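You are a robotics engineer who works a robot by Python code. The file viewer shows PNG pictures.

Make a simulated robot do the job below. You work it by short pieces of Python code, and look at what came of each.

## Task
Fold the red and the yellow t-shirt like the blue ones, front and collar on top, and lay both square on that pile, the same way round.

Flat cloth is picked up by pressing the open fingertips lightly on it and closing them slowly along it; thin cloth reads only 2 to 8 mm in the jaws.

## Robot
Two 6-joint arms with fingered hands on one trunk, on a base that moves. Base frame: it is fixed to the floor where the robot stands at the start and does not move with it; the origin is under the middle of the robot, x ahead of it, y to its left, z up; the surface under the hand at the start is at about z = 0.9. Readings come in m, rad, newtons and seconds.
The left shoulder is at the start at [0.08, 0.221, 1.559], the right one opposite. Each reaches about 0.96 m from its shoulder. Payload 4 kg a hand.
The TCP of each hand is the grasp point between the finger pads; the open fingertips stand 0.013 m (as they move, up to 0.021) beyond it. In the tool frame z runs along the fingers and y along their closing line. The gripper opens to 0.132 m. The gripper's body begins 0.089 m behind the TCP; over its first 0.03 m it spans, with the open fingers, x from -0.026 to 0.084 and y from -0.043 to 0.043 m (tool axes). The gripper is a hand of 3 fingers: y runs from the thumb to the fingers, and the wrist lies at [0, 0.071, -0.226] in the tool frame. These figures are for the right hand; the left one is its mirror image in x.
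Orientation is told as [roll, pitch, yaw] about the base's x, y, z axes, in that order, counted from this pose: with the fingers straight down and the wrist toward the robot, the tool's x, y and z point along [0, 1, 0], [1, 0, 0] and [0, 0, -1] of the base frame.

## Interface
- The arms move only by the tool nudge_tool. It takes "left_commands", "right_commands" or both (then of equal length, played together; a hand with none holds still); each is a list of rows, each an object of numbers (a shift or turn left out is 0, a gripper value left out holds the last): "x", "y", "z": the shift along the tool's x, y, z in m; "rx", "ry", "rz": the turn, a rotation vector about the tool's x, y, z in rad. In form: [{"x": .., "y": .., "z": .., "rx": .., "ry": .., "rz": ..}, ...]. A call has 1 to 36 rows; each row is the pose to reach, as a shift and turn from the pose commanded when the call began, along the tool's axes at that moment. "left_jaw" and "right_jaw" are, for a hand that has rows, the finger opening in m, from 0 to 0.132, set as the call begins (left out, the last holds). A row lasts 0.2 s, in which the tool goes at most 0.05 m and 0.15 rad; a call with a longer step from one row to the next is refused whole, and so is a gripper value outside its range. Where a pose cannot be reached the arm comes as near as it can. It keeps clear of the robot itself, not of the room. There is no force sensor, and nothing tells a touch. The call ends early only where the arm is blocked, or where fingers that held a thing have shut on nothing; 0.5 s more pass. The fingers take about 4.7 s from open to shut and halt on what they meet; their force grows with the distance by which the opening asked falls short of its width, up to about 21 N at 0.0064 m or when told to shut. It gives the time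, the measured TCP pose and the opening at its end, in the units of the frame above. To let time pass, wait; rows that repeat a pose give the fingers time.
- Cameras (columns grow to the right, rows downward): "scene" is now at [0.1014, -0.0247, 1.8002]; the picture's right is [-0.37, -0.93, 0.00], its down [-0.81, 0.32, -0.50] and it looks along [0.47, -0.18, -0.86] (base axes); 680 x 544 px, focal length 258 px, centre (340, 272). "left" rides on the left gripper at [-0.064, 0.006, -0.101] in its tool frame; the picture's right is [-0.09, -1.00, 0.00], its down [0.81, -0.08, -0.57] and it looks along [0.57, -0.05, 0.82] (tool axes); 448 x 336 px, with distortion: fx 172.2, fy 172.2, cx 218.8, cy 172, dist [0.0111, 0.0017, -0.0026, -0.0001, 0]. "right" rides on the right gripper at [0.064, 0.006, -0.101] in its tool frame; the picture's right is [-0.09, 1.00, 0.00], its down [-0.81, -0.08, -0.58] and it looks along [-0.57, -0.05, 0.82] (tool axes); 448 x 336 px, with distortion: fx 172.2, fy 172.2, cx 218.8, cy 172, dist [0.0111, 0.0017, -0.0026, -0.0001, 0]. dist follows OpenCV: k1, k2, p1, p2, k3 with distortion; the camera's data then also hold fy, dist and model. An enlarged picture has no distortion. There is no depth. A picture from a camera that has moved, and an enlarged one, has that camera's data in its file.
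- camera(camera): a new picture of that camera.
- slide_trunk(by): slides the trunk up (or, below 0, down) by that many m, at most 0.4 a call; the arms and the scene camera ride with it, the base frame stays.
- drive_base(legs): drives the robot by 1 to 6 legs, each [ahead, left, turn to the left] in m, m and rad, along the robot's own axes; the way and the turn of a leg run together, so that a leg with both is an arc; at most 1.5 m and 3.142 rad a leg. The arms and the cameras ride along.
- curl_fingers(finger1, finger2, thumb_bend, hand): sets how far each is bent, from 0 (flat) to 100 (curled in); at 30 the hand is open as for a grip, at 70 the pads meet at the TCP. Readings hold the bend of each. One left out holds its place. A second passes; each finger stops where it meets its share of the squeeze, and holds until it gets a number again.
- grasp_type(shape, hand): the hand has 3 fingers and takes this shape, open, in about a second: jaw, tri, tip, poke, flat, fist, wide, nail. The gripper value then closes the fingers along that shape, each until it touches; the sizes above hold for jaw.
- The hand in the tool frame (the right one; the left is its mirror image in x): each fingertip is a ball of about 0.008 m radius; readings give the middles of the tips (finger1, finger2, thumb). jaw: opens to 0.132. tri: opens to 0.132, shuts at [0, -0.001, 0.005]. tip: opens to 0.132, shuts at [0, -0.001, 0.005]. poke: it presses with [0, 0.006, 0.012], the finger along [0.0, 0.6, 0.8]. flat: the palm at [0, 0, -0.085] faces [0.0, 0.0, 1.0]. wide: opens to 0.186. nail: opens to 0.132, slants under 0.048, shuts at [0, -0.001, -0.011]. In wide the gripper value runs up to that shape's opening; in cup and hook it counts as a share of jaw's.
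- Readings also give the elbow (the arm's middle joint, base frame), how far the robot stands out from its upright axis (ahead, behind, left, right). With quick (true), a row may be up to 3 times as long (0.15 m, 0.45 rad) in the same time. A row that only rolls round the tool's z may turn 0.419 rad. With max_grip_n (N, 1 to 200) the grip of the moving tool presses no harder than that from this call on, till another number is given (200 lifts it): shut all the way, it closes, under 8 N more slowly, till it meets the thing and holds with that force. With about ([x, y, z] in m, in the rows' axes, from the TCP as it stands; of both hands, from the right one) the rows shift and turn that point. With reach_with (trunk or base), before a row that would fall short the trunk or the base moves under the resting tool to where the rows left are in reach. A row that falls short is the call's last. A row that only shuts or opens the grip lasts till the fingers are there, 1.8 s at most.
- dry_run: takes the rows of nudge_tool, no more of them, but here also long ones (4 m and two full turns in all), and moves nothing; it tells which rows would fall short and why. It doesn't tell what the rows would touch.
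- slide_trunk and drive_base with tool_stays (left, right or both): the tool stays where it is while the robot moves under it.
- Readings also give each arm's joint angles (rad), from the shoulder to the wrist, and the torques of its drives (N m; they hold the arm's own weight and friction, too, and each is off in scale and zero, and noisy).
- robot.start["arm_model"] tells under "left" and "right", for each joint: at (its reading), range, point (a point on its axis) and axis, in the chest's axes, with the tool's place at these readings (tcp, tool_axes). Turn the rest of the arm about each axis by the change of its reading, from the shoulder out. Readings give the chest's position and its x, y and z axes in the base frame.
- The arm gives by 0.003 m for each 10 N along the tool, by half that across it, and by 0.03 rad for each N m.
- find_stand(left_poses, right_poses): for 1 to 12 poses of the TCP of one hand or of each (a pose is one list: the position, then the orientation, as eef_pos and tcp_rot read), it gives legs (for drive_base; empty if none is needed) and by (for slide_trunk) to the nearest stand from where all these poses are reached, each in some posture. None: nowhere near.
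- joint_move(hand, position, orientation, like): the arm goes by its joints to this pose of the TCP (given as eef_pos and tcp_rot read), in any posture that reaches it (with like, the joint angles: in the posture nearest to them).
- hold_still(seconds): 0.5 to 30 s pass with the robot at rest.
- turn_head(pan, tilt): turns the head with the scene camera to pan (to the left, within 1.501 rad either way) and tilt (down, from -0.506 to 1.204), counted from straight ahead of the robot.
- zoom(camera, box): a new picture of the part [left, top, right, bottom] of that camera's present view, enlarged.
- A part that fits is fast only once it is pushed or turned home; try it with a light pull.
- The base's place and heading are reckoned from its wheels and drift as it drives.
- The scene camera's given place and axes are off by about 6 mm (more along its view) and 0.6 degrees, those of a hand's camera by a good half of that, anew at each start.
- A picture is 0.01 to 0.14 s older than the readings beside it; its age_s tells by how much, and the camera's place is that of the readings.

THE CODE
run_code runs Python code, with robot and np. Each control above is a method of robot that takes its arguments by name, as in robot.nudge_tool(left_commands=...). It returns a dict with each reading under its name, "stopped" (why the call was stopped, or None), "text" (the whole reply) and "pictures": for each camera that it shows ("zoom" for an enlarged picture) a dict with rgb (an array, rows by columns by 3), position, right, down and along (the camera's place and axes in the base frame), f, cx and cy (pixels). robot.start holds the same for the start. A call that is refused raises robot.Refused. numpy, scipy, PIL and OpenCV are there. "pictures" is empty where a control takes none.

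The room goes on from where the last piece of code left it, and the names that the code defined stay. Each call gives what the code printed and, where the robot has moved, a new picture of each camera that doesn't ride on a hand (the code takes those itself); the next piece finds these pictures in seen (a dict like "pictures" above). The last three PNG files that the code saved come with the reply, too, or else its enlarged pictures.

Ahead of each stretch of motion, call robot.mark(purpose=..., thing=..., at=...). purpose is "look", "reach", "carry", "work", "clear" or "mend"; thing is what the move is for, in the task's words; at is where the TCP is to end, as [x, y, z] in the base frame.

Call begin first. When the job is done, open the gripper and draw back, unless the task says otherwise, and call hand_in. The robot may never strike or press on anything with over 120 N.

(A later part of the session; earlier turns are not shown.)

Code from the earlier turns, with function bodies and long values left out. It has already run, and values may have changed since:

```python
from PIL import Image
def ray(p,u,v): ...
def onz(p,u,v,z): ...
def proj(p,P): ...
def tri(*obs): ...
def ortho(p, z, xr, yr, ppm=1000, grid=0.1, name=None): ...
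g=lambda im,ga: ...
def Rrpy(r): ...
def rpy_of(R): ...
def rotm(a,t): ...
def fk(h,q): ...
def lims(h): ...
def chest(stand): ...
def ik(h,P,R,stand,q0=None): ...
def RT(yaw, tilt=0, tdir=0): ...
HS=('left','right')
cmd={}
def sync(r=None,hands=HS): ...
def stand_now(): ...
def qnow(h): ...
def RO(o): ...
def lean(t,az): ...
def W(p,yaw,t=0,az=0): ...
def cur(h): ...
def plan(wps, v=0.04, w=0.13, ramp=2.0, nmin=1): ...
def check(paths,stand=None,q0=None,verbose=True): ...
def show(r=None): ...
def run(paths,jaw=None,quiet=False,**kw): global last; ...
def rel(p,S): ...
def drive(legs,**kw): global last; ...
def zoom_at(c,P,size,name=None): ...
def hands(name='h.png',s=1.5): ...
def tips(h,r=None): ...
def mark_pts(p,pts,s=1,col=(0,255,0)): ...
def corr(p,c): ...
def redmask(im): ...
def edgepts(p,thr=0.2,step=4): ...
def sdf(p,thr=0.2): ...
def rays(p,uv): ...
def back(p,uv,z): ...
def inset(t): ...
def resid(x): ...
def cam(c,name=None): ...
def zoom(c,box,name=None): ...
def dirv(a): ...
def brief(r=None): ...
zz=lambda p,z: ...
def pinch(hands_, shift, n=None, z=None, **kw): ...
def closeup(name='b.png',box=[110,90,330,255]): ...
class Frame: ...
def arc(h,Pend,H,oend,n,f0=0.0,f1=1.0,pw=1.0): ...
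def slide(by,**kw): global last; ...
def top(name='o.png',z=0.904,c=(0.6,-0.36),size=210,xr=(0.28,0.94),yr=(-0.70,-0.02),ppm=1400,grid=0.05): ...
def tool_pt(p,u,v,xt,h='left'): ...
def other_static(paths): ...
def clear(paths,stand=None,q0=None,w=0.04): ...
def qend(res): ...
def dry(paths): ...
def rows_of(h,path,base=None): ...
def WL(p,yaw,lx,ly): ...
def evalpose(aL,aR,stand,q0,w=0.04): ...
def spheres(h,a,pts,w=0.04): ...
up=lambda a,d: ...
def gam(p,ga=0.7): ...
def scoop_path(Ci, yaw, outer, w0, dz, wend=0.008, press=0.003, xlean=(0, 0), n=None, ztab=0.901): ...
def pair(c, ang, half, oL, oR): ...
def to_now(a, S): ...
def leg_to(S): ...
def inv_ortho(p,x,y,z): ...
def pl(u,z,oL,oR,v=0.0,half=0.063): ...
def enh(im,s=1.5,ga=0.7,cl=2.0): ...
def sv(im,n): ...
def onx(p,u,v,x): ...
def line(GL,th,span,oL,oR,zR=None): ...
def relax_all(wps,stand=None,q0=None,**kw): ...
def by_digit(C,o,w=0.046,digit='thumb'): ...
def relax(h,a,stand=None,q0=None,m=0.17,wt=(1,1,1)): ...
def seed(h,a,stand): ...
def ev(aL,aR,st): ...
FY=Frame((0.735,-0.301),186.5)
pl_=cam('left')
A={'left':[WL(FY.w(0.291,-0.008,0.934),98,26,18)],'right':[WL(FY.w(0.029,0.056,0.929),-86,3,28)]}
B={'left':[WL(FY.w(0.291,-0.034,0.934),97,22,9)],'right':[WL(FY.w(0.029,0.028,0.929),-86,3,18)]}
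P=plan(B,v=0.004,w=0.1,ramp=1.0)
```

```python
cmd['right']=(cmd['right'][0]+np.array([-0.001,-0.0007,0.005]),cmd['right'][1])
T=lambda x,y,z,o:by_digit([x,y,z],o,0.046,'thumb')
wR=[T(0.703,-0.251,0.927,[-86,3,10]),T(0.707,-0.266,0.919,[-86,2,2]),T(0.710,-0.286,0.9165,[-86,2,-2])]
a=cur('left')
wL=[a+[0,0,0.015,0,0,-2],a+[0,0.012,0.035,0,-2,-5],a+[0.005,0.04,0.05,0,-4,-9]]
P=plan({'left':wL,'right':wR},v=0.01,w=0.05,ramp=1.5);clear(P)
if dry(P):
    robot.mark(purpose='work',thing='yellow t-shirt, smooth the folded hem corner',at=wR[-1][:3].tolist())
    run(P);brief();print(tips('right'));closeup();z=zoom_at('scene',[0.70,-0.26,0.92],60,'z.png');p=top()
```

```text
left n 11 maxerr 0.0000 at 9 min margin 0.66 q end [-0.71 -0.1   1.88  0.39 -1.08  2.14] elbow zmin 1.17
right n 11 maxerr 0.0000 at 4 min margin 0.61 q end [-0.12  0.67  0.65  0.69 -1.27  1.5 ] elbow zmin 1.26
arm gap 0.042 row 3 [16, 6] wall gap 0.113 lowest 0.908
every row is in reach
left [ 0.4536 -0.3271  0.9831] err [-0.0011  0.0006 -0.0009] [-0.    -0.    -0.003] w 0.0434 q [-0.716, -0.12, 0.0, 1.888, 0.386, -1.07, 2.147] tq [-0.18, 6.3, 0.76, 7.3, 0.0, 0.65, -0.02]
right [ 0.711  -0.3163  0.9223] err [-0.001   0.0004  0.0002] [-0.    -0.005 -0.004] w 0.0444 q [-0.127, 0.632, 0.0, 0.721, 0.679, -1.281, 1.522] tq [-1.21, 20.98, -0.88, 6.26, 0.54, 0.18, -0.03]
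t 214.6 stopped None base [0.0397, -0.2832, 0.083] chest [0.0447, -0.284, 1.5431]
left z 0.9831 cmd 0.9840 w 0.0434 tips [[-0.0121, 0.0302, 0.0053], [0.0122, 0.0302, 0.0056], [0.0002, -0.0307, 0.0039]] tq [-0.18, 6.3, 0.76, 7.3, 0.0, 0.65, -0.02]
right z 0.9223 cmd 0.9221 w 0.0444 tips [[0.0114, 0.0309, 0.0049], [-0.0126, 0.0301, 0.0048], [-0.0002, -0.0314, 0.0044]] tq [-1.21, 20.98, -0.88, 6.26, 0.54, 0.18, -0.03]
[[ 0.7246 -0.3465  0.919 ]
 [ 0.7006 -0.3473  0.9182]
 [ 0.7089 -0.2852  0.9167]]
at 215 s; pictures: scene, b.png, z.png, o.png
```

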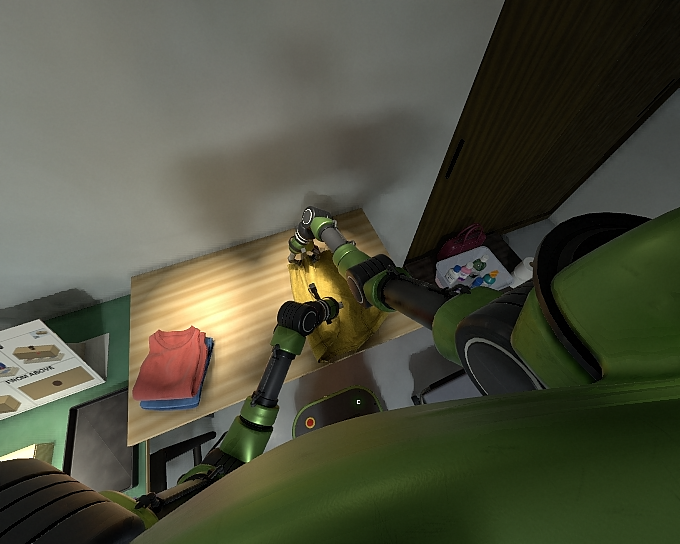

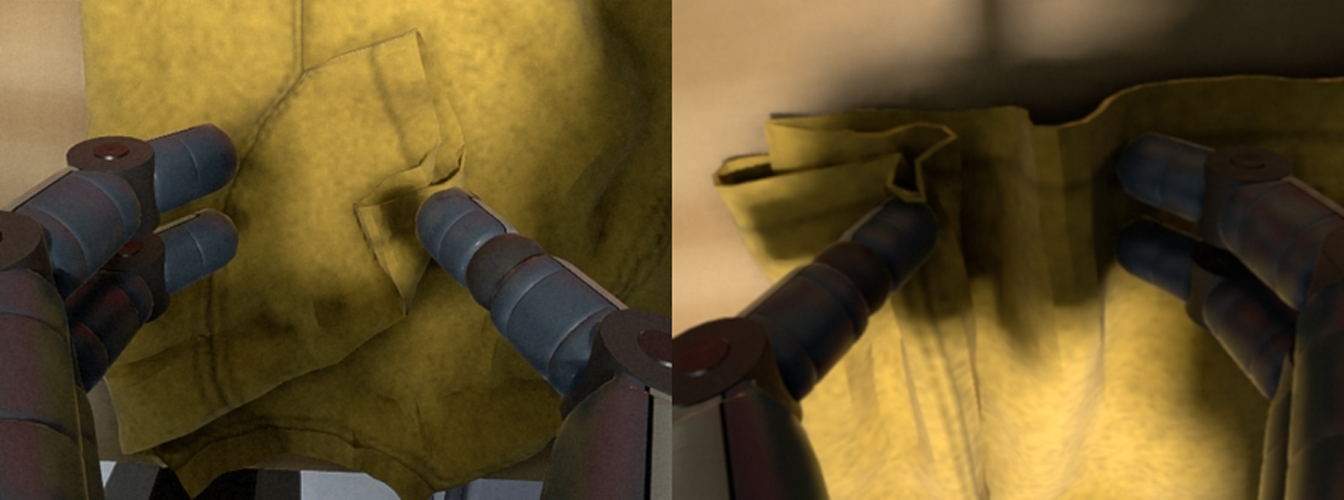

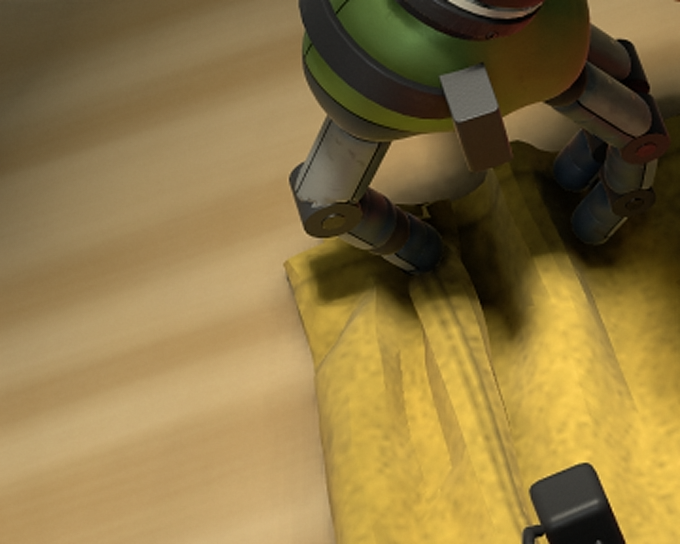

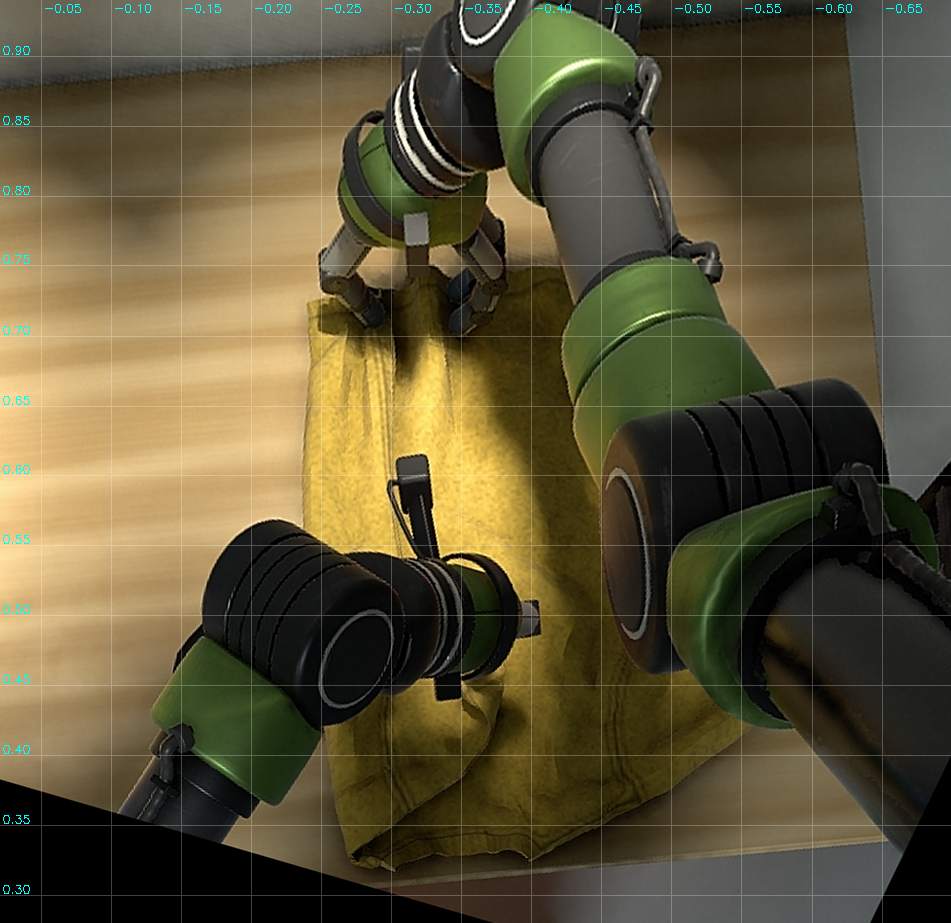

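```python
wR=[T(0.7095,-0.281,0.9145,[-86,2,-3]),T(0.7075,-0.260,0.9145,[-86,2,-3])]
P=plan({'right':wR},v=0.007,w=0.05,ramp=1.5)
robot.mark(purpose='mend',thing='yellow t-shirt, folded hem corner',at=wR[-1][:3].tolist())
run(P);brief();print(tips('right'));closeup();z=zoom_at('scene',[0.70,-0.26,0.92],60,'z.png');p=top()
```

```text
left [ 0.4535 -0.3274  0.9831] err [-0.0012  0.0003 -0.0009] [ 0.001  0.    -0.003] w 0.0434 q [-0.717, -0.12, 0.0, 1.887, 0.384, -1.07, 2.147] tq [0.33, 5.96, 0.88, 7.21, 0.11, 0.74, 0.02]
right [ 0.7089 -0.2908  0.9209] err [-0.0006 -0.0002  0.0002] [-0.001 -0.004 -0.004] w 0.0437 q [-0.178, 0.66, 0.0, 0.668, 0.665, -1.234, 1.553] tq [-1.82, 20.17, -0.72, 5.9, 0.74, 0.22, 0.01]
t 216.4 stopped None base [0.0397, -0.2832, 0.083] chest [0.0445, -0.2842, 1.5432]
left z 0.9831 cmd 0.9840 w 0.0434 tips [[-0.0121, 0.0302, 0.0053], [0.0122, 0.0302, 0.0056], [0.0002, -0.0307, 0.0039]] tq [0.33, 5.96, 0.88, 7.21, 0.11, 0.74, 0.02]
right z 0.9209 cmd 0.9207 w 0.0437 tips [[0.0114, 0.0309, 0.0049], [-0.0126, 0.0301, 0.0048], [-0.0002, -0.0314, 0.0044]] tq [-1.82, 20.17, -0.72, 5.9, 0.74, 0.22, 0.01]
[[ 0.7225 -0.3211  0.9181]
 [ 0.6985 -0.3219  0.9174]
 [ 0.7068 -0.2598  0.9147]]
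at 216 s; pictures: scene, b.png, z.png, o.png
```

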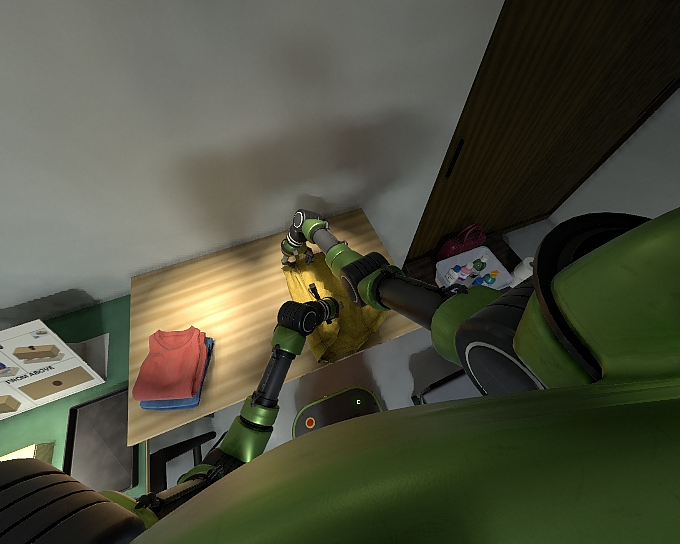

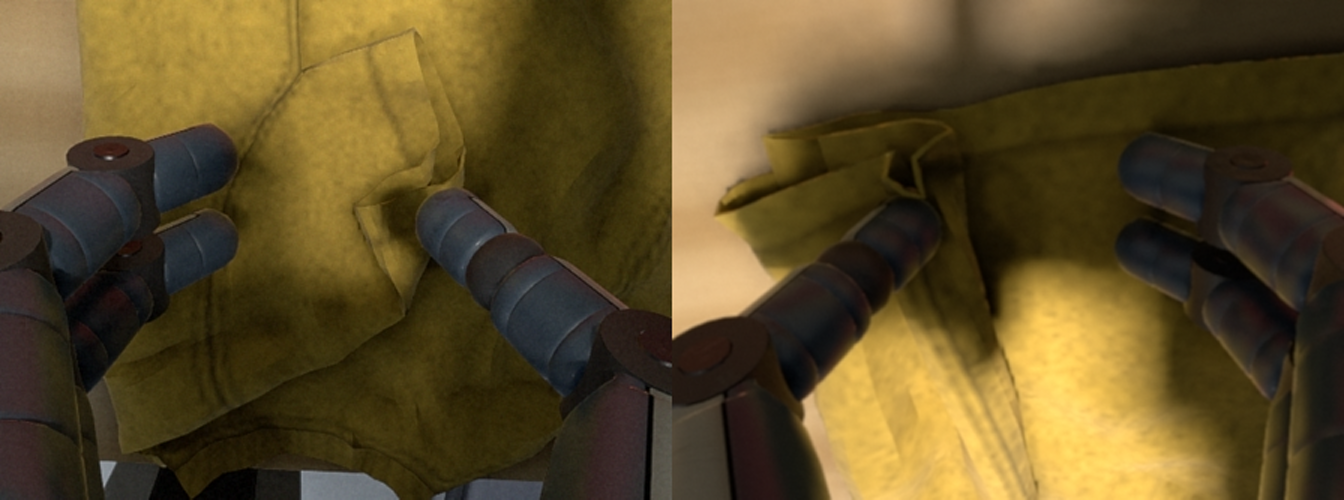

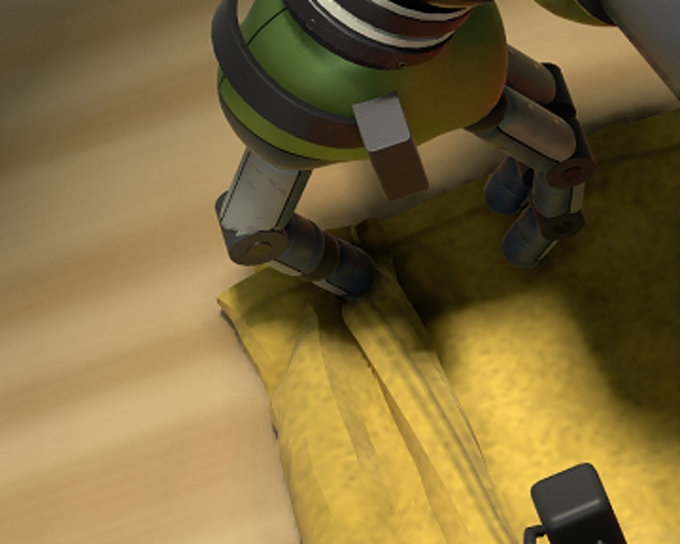

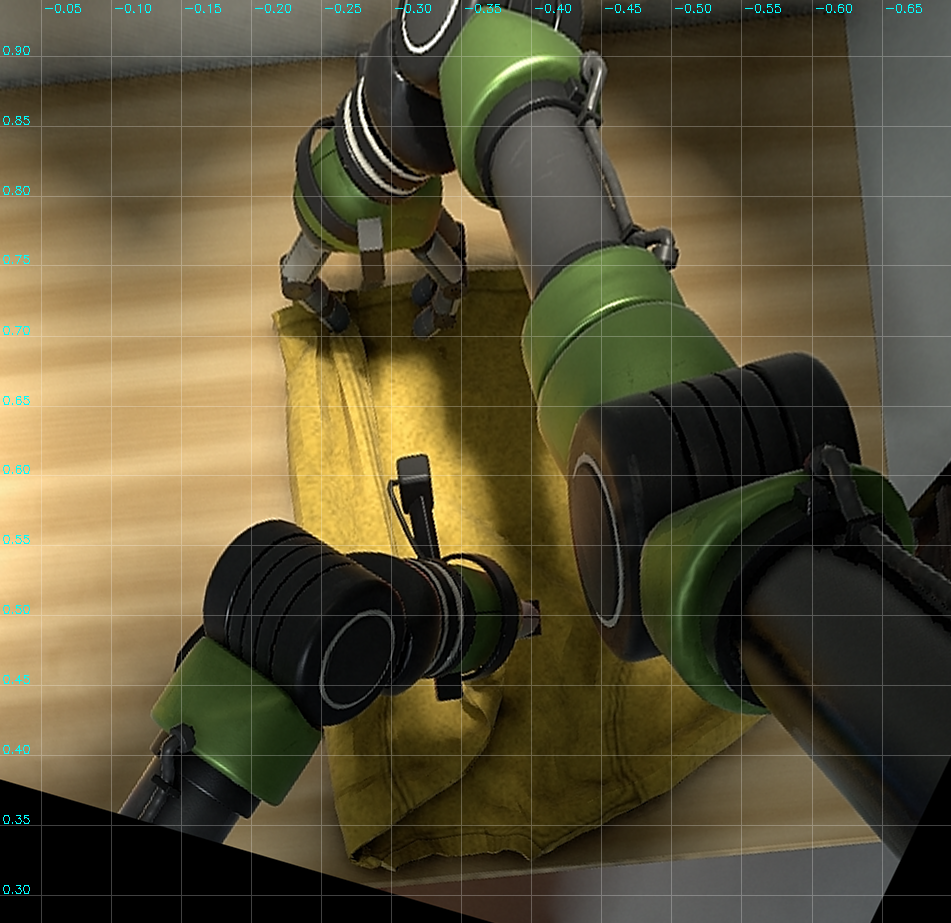

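```python
S=(0.12,-0.30,0.083,1.543)
hL=WL([0.722,-0.42,0.965],100,3,1);hR=WL([0.468,-0.545,0.968],-100,0,0)
print(ev(hL,hR,S))
for st in [S,(0.14,-0.31,0.083,1.543),(0.12,-0.33,0.083,1.543),(0.13,-0.32,0.03,1.543)]:
    print(st)
    print(' start',ev(WL([0.722,-0.422,0.9125],100,1,2),WL([0.468,-0.545,0.9125],-100,0,0),st))
    print(' end  ',ev(WL([0.722,-0.355,0.93],98,6,-28),WL([0.447,-0.33,0.94],-92,22,-20),st))
```

```text
gap 0.158 [22, 20] L e0.000 m0.81 R e0.000 m0.17 | L[ 0.  0. -0.] R[-1. -4. -5.]
(0.12, -0.3, 0.083, 1.543)
 start gap 0.161 [22, 20] L e0.000 m0.36 R e0.000 m0.23 | L[ 0.  1. -0.] R[ 1. -4. -0.]
 end   gap 0.094 [6, 16] L e0.000 m0.78 R e0.000 m0.56 | L[0. 0. 0.] R[ 0. -0.  0.]
(0.14, -0.31, 0.083, 1.543)
 start gap 0.154 [22, 20] L e0.000 m0.64 R e0.000 m0.22 | L[ 0.  0. -0.] R[ 2. -8. -3.]
 end   gap 0.086 [6, 16] L e0.000 m0.86 R e0.000 m0.47 | L[0. 0. 0.] R[ 0. -0.  0.]
(0.12, -0.33, 0.083, 1.543)
 start gap 0.165 [22, 20] L e0.000 m0.55 R e0.000 m0.34 | L[ 0.  0. -0.] R[ 1. -2. -1.]
 end   gap 0.075 [6, 16] L e0.000 m0.82 R e0.000 m0.50 | L[0. 0. 0.] R[ 0. -0.  0.]
(0.13, -0.32, 0.03, 1.543)
 start gap 0.169 [22, 20] L e0.000 m0.72 R e0.000 m0.35 | L[ 0.  0. -0.] R[ 0. -0. -0.]
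 end   gap 0.078 [6, 16] L e0.000 m0.83 R e0.000 m0.52 | L[0. 0. 0.] R[ 0. -0.  0.]
at 216 s; pictures: none, as the robot has not moved
```

```python
S=(0.127,-0.32,0.03,1.543)
hL=WL([0.722,-0.418,0.962],100,3,1);hR=WL([0.468,-0.545,0.966],-100,-1,0)
nL=to_now(hL,S);nR=to_now(hR,S);print(nL.round(3),nR.round(3))
aL=cur('left');aR=cur('right')
wR=[up(aR,0.025),WL([0.68,-0.345,0.985],-88,4,-2),WL([0.53,-0.47,0.99],-92,2,-1),WL([0.43,-0.495,0.975],-96,-1,0),nR]
wL=[aL+[0,0.002,0,0,0,0],aL+[0.003,0.01,0.002,0,-1,-1],WL([0.50,-0.305,0.99],99,14,0),WL([0.59,-0.335,0.98],102,7,0),nL]
Pfull=plan({'left':wL,'right':wR},v=0.04,w=0.12);clear(Pfull);print(dry(Pfull))
for i in range(len(Pfull['left'])): print(i,Pfull['left'][i].round(2),Pfull['right'][i].round(2))
```

```text
[  0.639  -0.35    0.962 103.037   2.943   1.158] [  0.392  -0.49    0.966 -96.963  -0.999  -0.053]
left n 14 maxerr 0.0000 at 1 min margin 0.68 q end [-0.5   0.52  1.03  0.57 -1.12  2.06] elbow zmin 1.17
right n 14 maxerr 0.0000 at 6 min margin 0.18 q end [ 0.32 -0.33  2.06  0.71 -1.78  1.6 ] elbow zmin 1.17
arm gap 0.051 row 8 [28, 28] wall gap 0.112 lowest 0.917
every row is in reach
True
0 [ 0.45 -0.33  0.98 97.   18.   -0.  ] [  0.71  -0.29   0.93 -86.     2.    -3.  ]
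1 [ 0.45 -0.32  0.98 97.   17.91 -0.13] [  0.71  -0.3    0.96 -86.19   2.26  -2.89]
2 [ 0.46 -0.32  0.99 97.   17.4  -0.76] [  0.69  -0.32   0.98 -87.26   3.52  -2.33]
3 [ 0.46 -0.32  0.99 97.02 16.79 -0.98] [  0.67  -0.36   0.99 -88.35   3.98  -1.89]
4 [ 0.46 -0.31  0.99 97.21 16.31 -0.81] [  0.65  -0.38   0.99 -89.14   3.79  -1.66]
5 [ 0.47 -0.31  0.99 97.54 15.88 -0.55] [  0.62  -0.41   0.99 -89.8    3.46  -1.5 ]
6 [ 0.48 -0.31  0.99 97.99 15.39 -0.28] [  0.59  -0.44   0.99 -90.46   3.01  -1.35]
7 [ 0.49 -0.31  0.99 98.52 14.72 -0.07] [  0.56  -0.46   0.99 -91.24   2.48  -1.18]
8 [ 0.5  -0.31  0.99 99.18 13.68  0.  ] [  0.52  -0.47   0.99 -92.3    1.8   -0.92]
9 [  0.53  -0.31   0.99 100.23  11.5    0.  ] [  0.48  -0.49   0.99 -93.8    0.52  -0.48]
10 [  0.57  -0.33   0.98 101.4    8.71   0.  ] [  0.45  -0.49   0.98 -95.31  -0.71  -0.09]
11 [  0.6   -0.34   0.98 102.35   5.82   0.15] [  0.42  -0.49   0.97 -96.36  -1.    -0.  ]
12 [  0.63  -0.35   0.97 102.88   3.66   0.88] [  0.4   -0.49   0.97 -96.85  -1.    -0.03]
13 [  0.64  -0.35   0.96 103.04   2.94   1.16] [  0.39  -0.49   0.97 -96.96  -1.    -0.05]
at 216 s; pictures: scene
```

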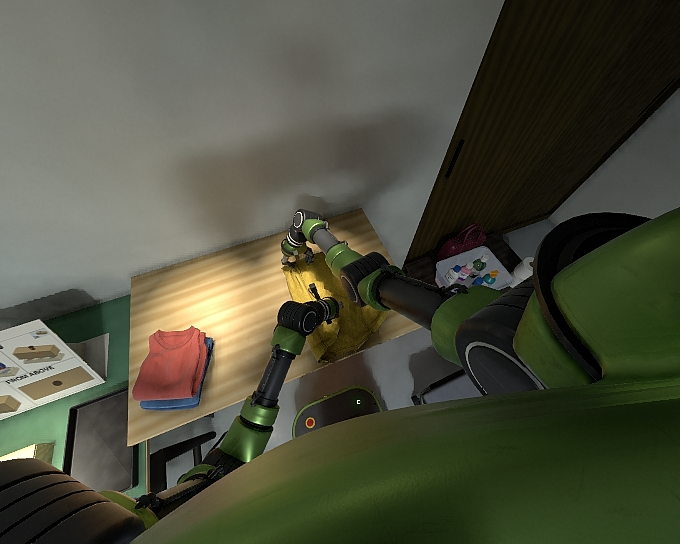

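```python
robot.mark(purpose='reach',thing='yellow t-shirt, right sleeve and right hem corner',at=hR[:3].tolist())
run(Pfull,quiet=True);p=top(name='o1.png')
drive([leg_to(S)])
hands();p=top()
```

```text
left [ 0.721  -0.4199  0.962 ] err [0. 0. 0.] [0. 0. 0.] w 0.0434 q [-0.503, 0.496, 0.0, 1.063, 0.562, -1.126, 2.065] tq [0.68, 17.04, 1.27, 6.75, 0.39, 0.58, 0.01]
right [ 0.467 -0.546  0.965] err [0. 0. 0.] [0. 0. 0.] w 0.0442 q [0.319, -0.349, 0.0, 2.07, 0.7, -1.772, 1.583] tq [-1.88, 4.17, -0.89, 6.51, 0.69, 0.24, 0.02]
t 222.2 stopped None base [0.1325, -0.3223, 0.021] chest [0.1318, -0.3228, 1.5432]
at 222 s; pictures: scene, o1.png, h.png, o.png
```

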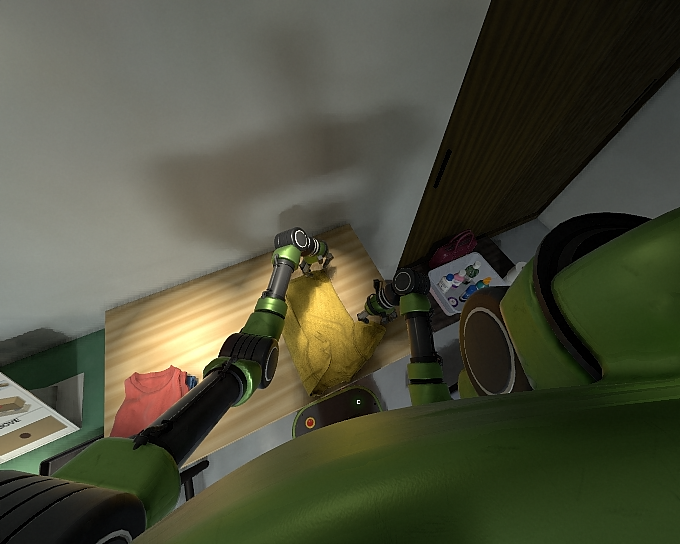

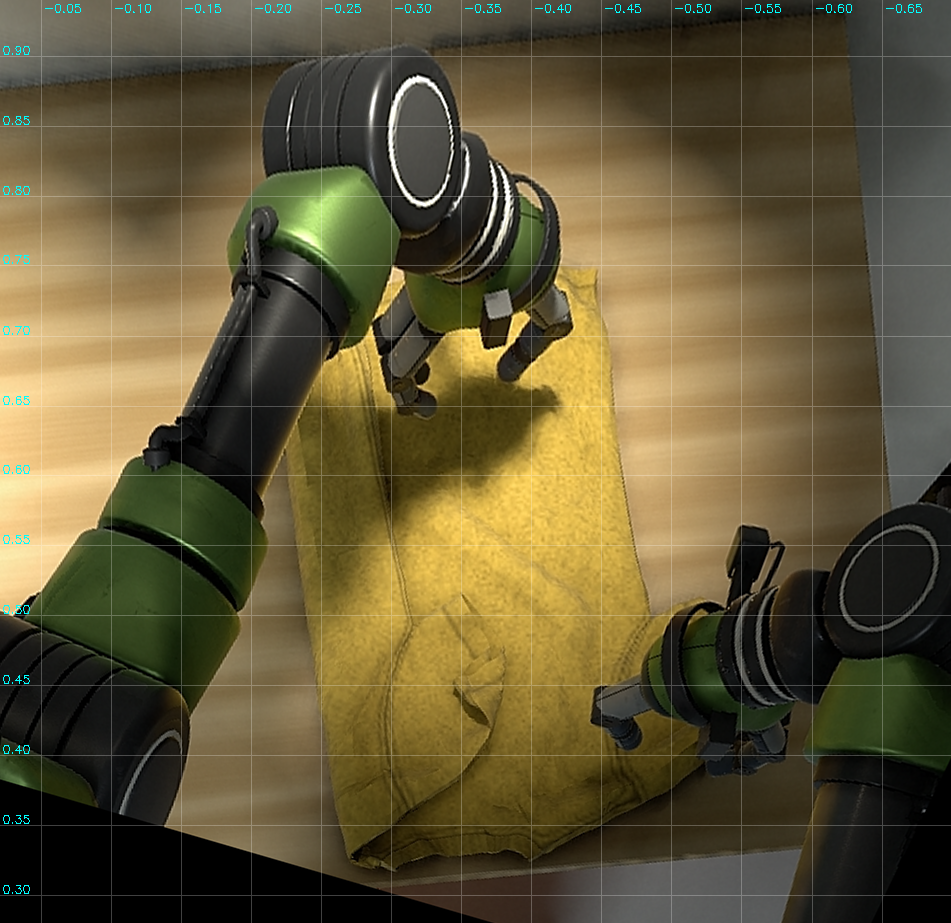

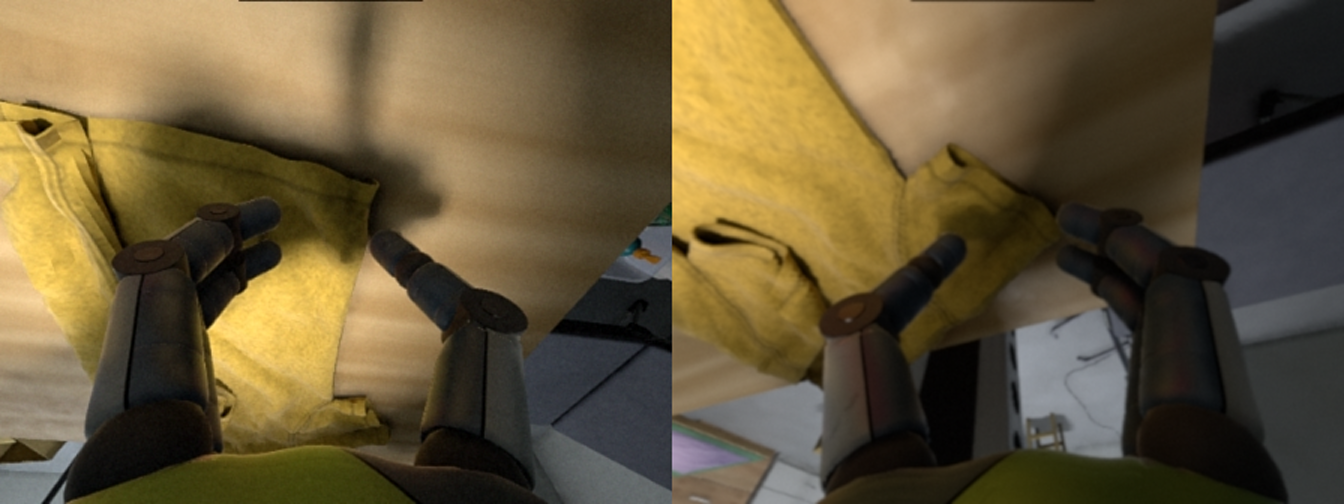

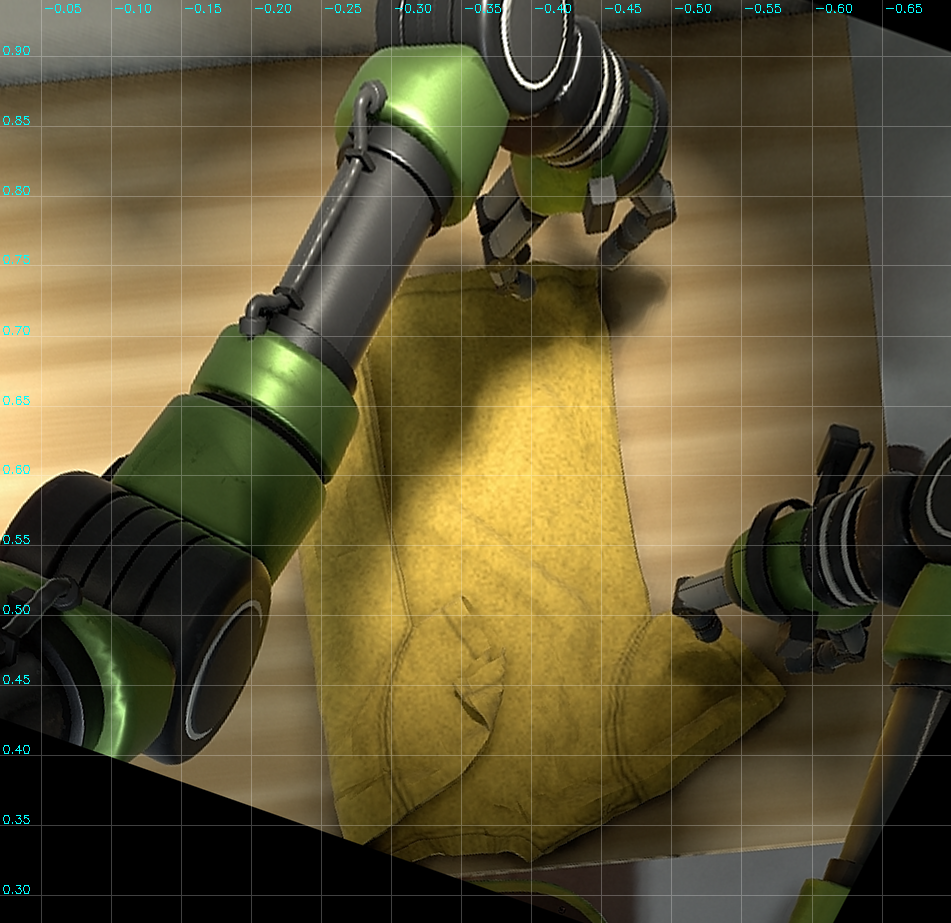

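```python
a=ortho(cam('left'),0.904,(0.62,0.80),(-0.52,-0.30),ppm=3200,grid=0.02)
b=ortho(cam('right'),0.904,(0.35,0.53),(-0.64,-0.42),ppm=3200,grid=0.02)
Image.fromarray(np.hstack([a,b])).save('o.png')
closeup(box=[130,60,350,225])
```

```text
at 222 s; pictures: o.png, b.png
```

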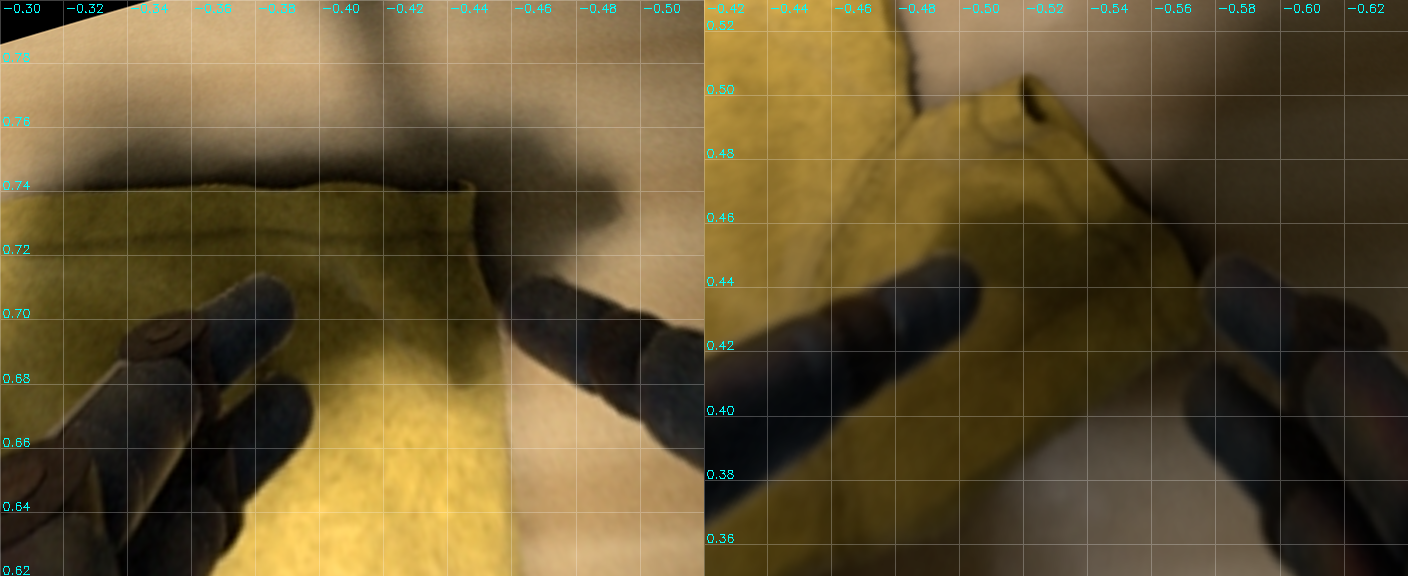

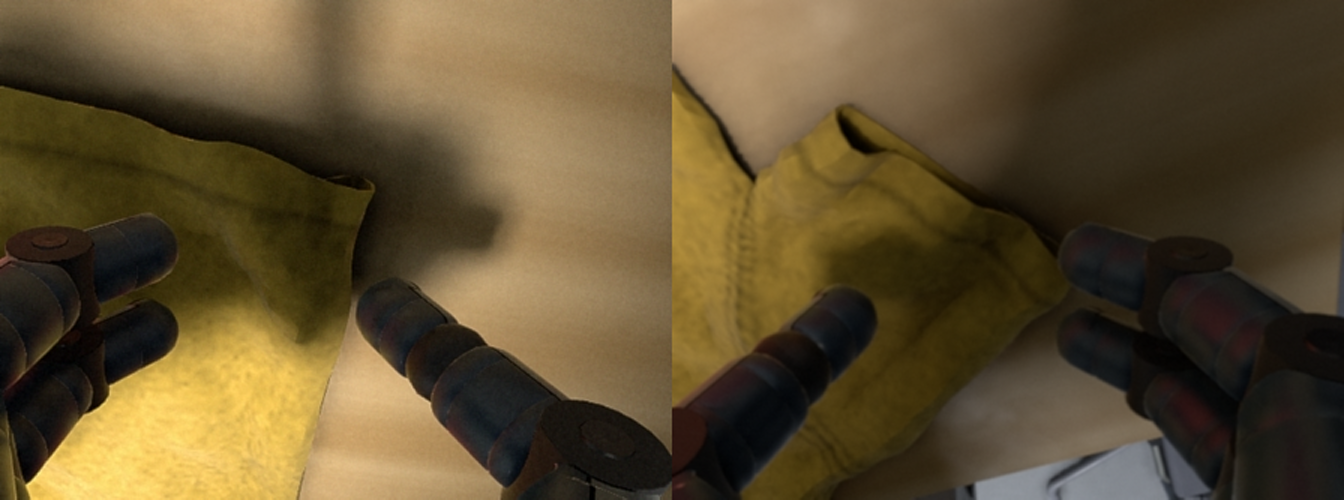

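```python
aL=by_digit([0.7165,-0.405,0.9088],[95,*lean(2,95)],0.044,'fingers')
aR=by_digit([0.452,-0.523,0.9078],[-66,*lean(1,-66)],0.044,'thumb')
print(aL,aR,ev(aL,aR,stand_now()))
P=plan({'left':[up(aL,0.018),aL],'right':[up(aR,0.018),aR]},v=0.02,w=0.12);clear(P)
if dry(P):
    robot.mark(purpose='reach',thing='yellow t-shirt, right sleeve and right hem corner',at=aR[:3].tolist())
    run(P);brief();print(tips('left'),tips('right'));closeup()
```

```text
[ 0.7191 -0.435   0.9123 95.     -0.1743  1.9924] [  0.4642  -0.5503   0.9128 -66.       0.4067  -0.9135] gap 0.155 [22, 20] L e0.000 m0.65 R e0.000 m0.17 | L[ 0.  0. -0.] R[-4.  6. -4.]
left n 9 maxerr 0.0000 at 0 min margin 0.65 q end [-0.51  0.64  0.68  0.65 -1.02  1.88] elbow zmin 1.23
right n 9 maxerr 0.0055 at 5 min margin 0.00 q end [ 0.26 -0.26  1.85  0.58 -1.99  1.04] elbow zmin 1.17
arm gap 0.147 row 8 [22, 20] wall gap 0.113 lowest 0.899
right hand would fall short: row 6, 7 (row 6: joint 5 at its end (1 is at the shoulder); short by 0.003 m and 0.052 rad; another posture of the arm reaches the last pose; with reach_with the robot looks for a place from which the rows are in reach)
at 222 s; pictures: scene
```

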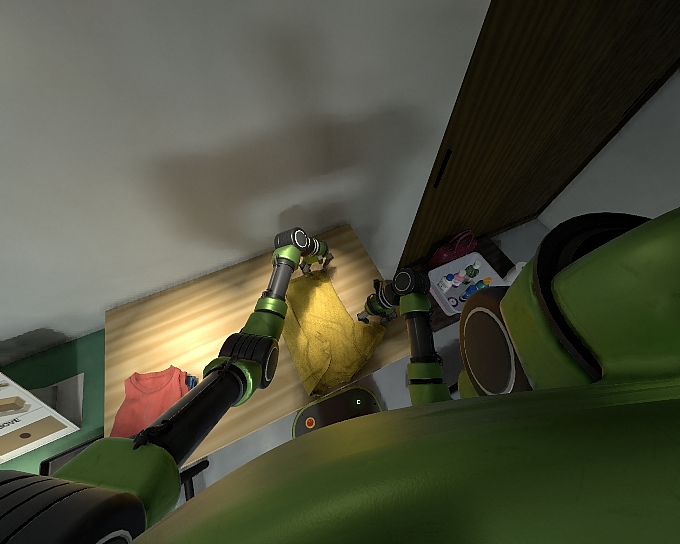

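```python
aR=by_digit([0.455,-0.524,0.9078],[-80,*lean(1,-80)],0.044,'thumb')
print(aR,ev(aL,aR,stand_now()))
m=up(aR,0.018);m[3]=-86
P=plan({'left':[up(aL,0.018),aL],'right':[m,aR]},v=0.02,w=0.12);clear(P)
if dry(P):
    robot.mark(purpose='reach',thing='yellow t-shirt, right sleeve and right hem corner',at=aR[:3].tolist())
    run(P);brief();print(tips('left'),tips('right'));closeup()
```

```text
[  0.4602  -0.5535   0.9128 -80.       0.1736  -0.9848] gap 0.159 [22, 20] L e0.000 m0.65 R e0.000 m0.17 | L[ 0.  0. -0.] R[-1.  1. -1.]
left n 6 maxerr 0.0000 at 5 min margin 0.65 q end [-0.51  0.64  0.68  0.65 -1.02  1.88] elbow zmin 1.23
right n 6 maxerr 0.0000 at 2 min margin 0.14 q end [ 0.31 -0.3   1.89  0.63 -1.87  1.21] elbow zmin 1.17
arm gap 0.157 row 5 [22, 20] wall gap 0.113 lowest 0.899
every row is in reach
left [ 0.7208 -0.4362  0.915 ] err [ 0.0017 -0.0012  0.0027] [-0.002 -0.004  0.002] w 0.0442 q [-0.518, 0.651, 0.0, 0.66, 0.653, -1.009, 1.88] tq [0.88, 13.91, 0.91, 4.46, -0.14, 0.32, -0.15]
right [ 0.4615 -0.5528  0.9155] err [0.0013 0.0007 0.0027] [ 0.008 -0.002  0.   ] w 0.0444 q [0.326, -0.3, 0.0, 1.888, 0.635, -1.876, 1.201] tq [-1.64, 1.38, -0.65, 3.19, -0.21, -0.01, 0.18]
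t 223.9 stopped None base [0.1323, -0.3222, 0.021] chest [0.1313, -0.3223, 1.5435]
left z 0.9150 cmd 0.9123 w 0.0442 tips [[-0.0121, 0.0302, 0.0053], [0.0122, 0.0302, 0.0056], [0.0002, -0.0307, 0.0039]] tq [0.88, 13.91, 0.91, 4.46, -0.14, 0.32, -0.15]
right z 0.9155 cmd 0.9128 w 0.0444 tips [[0.0114, 0.0309, 0.0049], [-0.0126, 0.0301, 0.0048], [-0.0002, -0.0314, 0.0044]] tq [-1.64, 1.38, -0.65, 3.19, -0.21, -0.01, 0.18]
[[ 0.7302 -0.4049  0.9107]
 [ 0.706  -0.407   0.9104]
 [ 0.7233 -0.4666  0.9101]] [[ 0.4781 -0.5813  0.9109]
 [ 0.4543 -0.5847  0.911 ]
 [ 0.4559 -0.522   0.9108]]
at 224 s; pictures: scene, b.png
```

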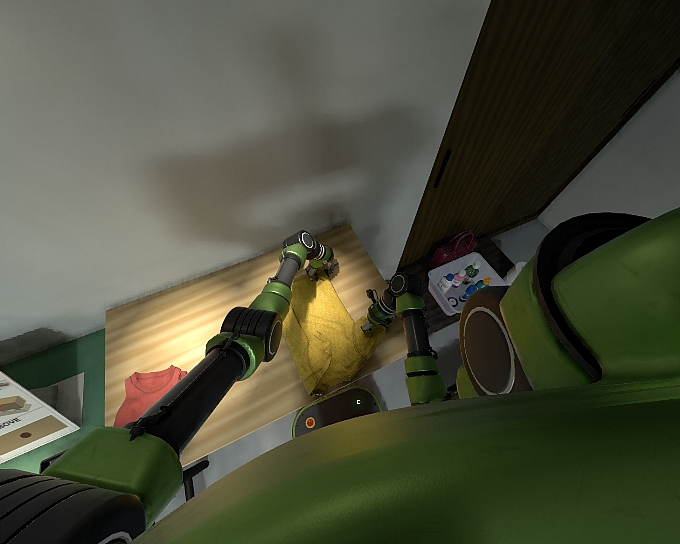

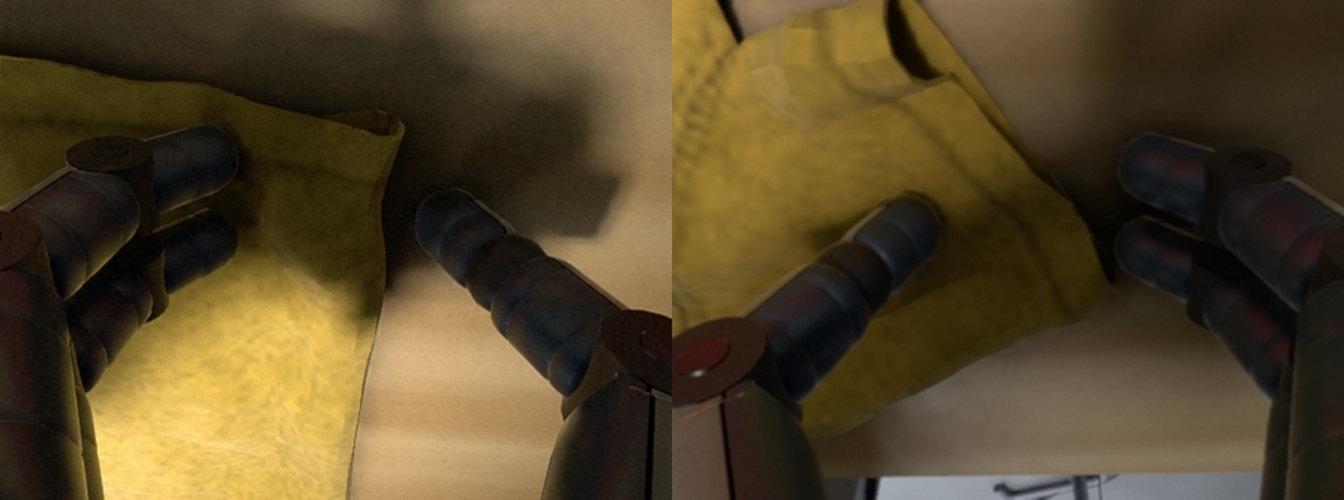

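```python
robot.mark(purpose='reach',thing='yellow t-shirt, right sleeve and right hem corner',at=(cur('right')[:3]+dirv(100)*0.018).tolist())
pinch(['left','right'],{'left':dirv(95)*0.017,'right':dirv(100)*0.018+[0,0,-0.0003]});brief();closeup();p=top()
```

```text
left [ 0.7202 -0.4188  0.9157] err [ 0.0026 -0.0007  0.0034] [-0.002 -0.003  0.004] w 0.0 q [-0.492, 0.602, 0.0, 0.749, 0.642, -1.054, 1.885] tq [-0.2, 13.37, 1.47, 4.18, 0.01, 0.46, 0.11]
right [ 0.4582 -0.5354  0.9139] err [0.0011 0.0003 0.0014] [ 0.002 -0.002  0.002] w 0.001 q [0.26, -0.321, 0.0, 1.902, 0.642, -1.833, 1.25] tq [-1.42, 1.85, -1.0, 5.83, 0.13, 0.12, 0.1]
t 226.5 stopped None base [0.1322, -0.3222, 0.021] chest [0.1314, -0.3224, 1.5431]
left z 0.9157 cmd 0.9123 w 0.0 tips [[-0.0117, 0.0064, 0.0051], [0.0118, 0.0069, 0.0046], [-0.0002, -0.0119, 0.005]] tq [-0.2, 13.37, 1.47, 4.18, 0.01, 0.46, 0.11]
right z 0.9139 cmd 0.9125 w 0.001 tips [[0.012, 0.0017, 0.0026], [-0.012, 0.0021, 0.0039], [-0.0006, -0.009, 0.0017]] tq [-1.42, 1.85, -1.0, 5.83, 0.13, 0.12, 0.1]
at 227 s; pictures: scene, b.png, o.png
```

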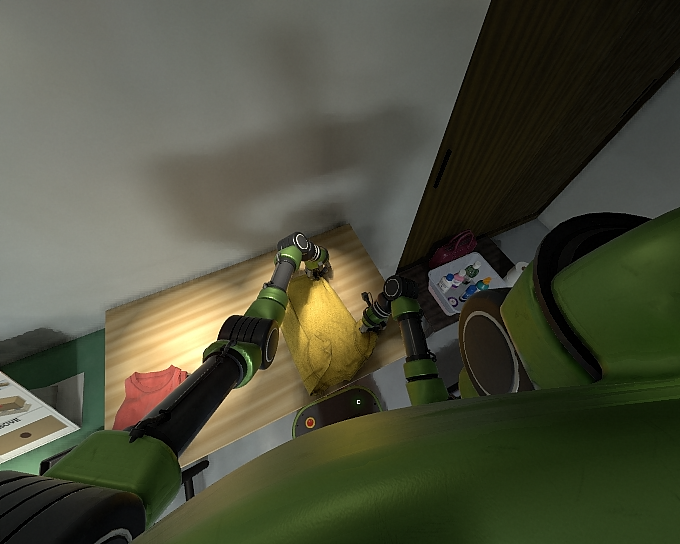

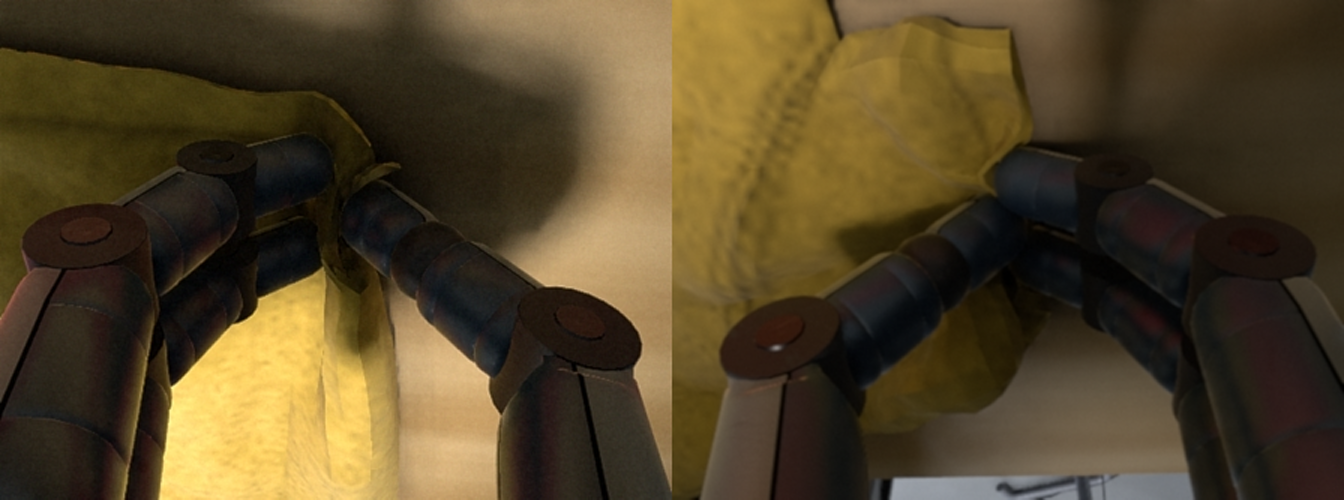

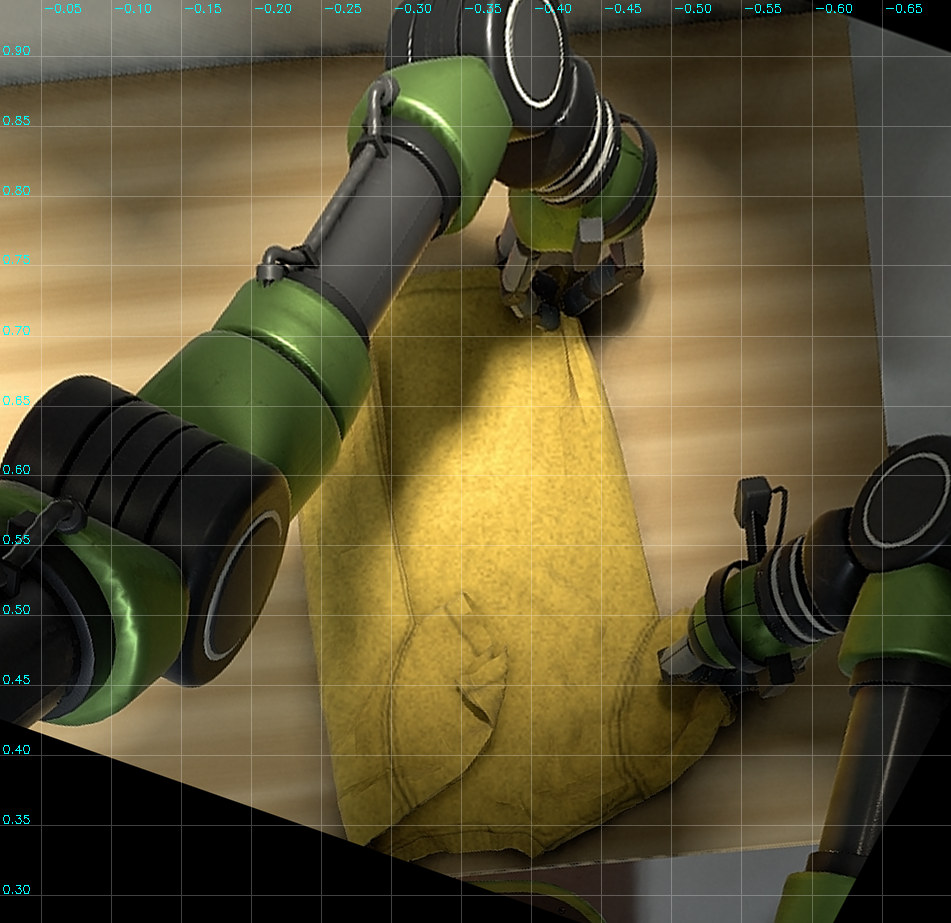

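```python
lL=FY.l(cur('left')[:3]);lR=FY.l(cur('right')[:3]);print(lL,lR)
eL=FY.w(lL[0]-0.002,-0.060,0.931);eR=FY.w(lR[0]+0.002,0.002,0.94)
n=18
PF={'left':arc('left',eL,0.03,[98,4,-28],n),'right':arc('right',eR,0.082,[-98,20,-20],n)}
print(eL,eR);res=clear(PF)
if dry(PF):
    robot.mark(purpose='work',thing='yellow t-shirt, fold right side in',at=eR.tolist())
    run({h:PF[h][:3] for h in HS});brief();closeup()
```

```text
[ 0.0305 -0.1144] [ 0.3027 -0.2018]
[ 0.7135 -0.3638  0.931 ] [ 0.432  -0.3335  0.94  ]
left n 18 maxerr 0.0000 at 10 min margin 0.75 q end [-0.21  0.35  1.01  1.24 -1.19  1.5 ] elbow zmin 1.20
right n 18 maxerr 0.0000 at 5 min margin 0.17 q end [-1.02 -0.34  1.98 -0.17 -1.12  2.65] elbow zmin 1.18
arm gap 0.077 row 16 [6, 16] wall gap 0.113 lowest 0.903
every row is in reach
left [ 0.7182 -0.4161  0.9234] err [ 0.0007  0.0001 -0.0006] [-0.001  0.    -0.002] w 0.0 q [-0.475, 0.557, 0.0, 0.843, 0.677, -1.093, 1.883] tq [0.23, 18.0, 0.58, 6.4, 0.53, 0.4, 0.06]
right [ 0.4569 -0.5284  0.9434] err [ 0.0007  0.0002 -0.0004] [-0.002 -0.     0.   ] w 0.0002 q [0.215, -0.36, 0.0, 2.023, 0.637, -1.831, 1.339] tq [-1.68, 2.62, -0.77, 7.42, 0.8, -0.02, 0.09]
t 227.7 stopped None base [0.1323, -0.3222, 0.021] chest [0.1324, -0.3227, 1.5431]
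left z 0.9234 cmd 0.9240 w 0.0 tips [[-0.0124, 0.0065, 0.0064], [0.0118, 0.0069, 0.0046], [-0.0002, -0.0119, 0.005]] tq [0.23, 18.0, 0.58, 6.4, 0.53, 0.4, 0.06]
right z 0.9434 cmd 0.9438 w 0.0002 tips [[0.012, 0.0017, 0.0026], [-0.012, 0.0021, 0.0039], [0.0004, -0.0078, 0.0008]] tq [-1.68, 2.62, -0.77, 7.42, 0.8, -0.02, 0.09]
at 228 s; pictures: scene, b.png
```

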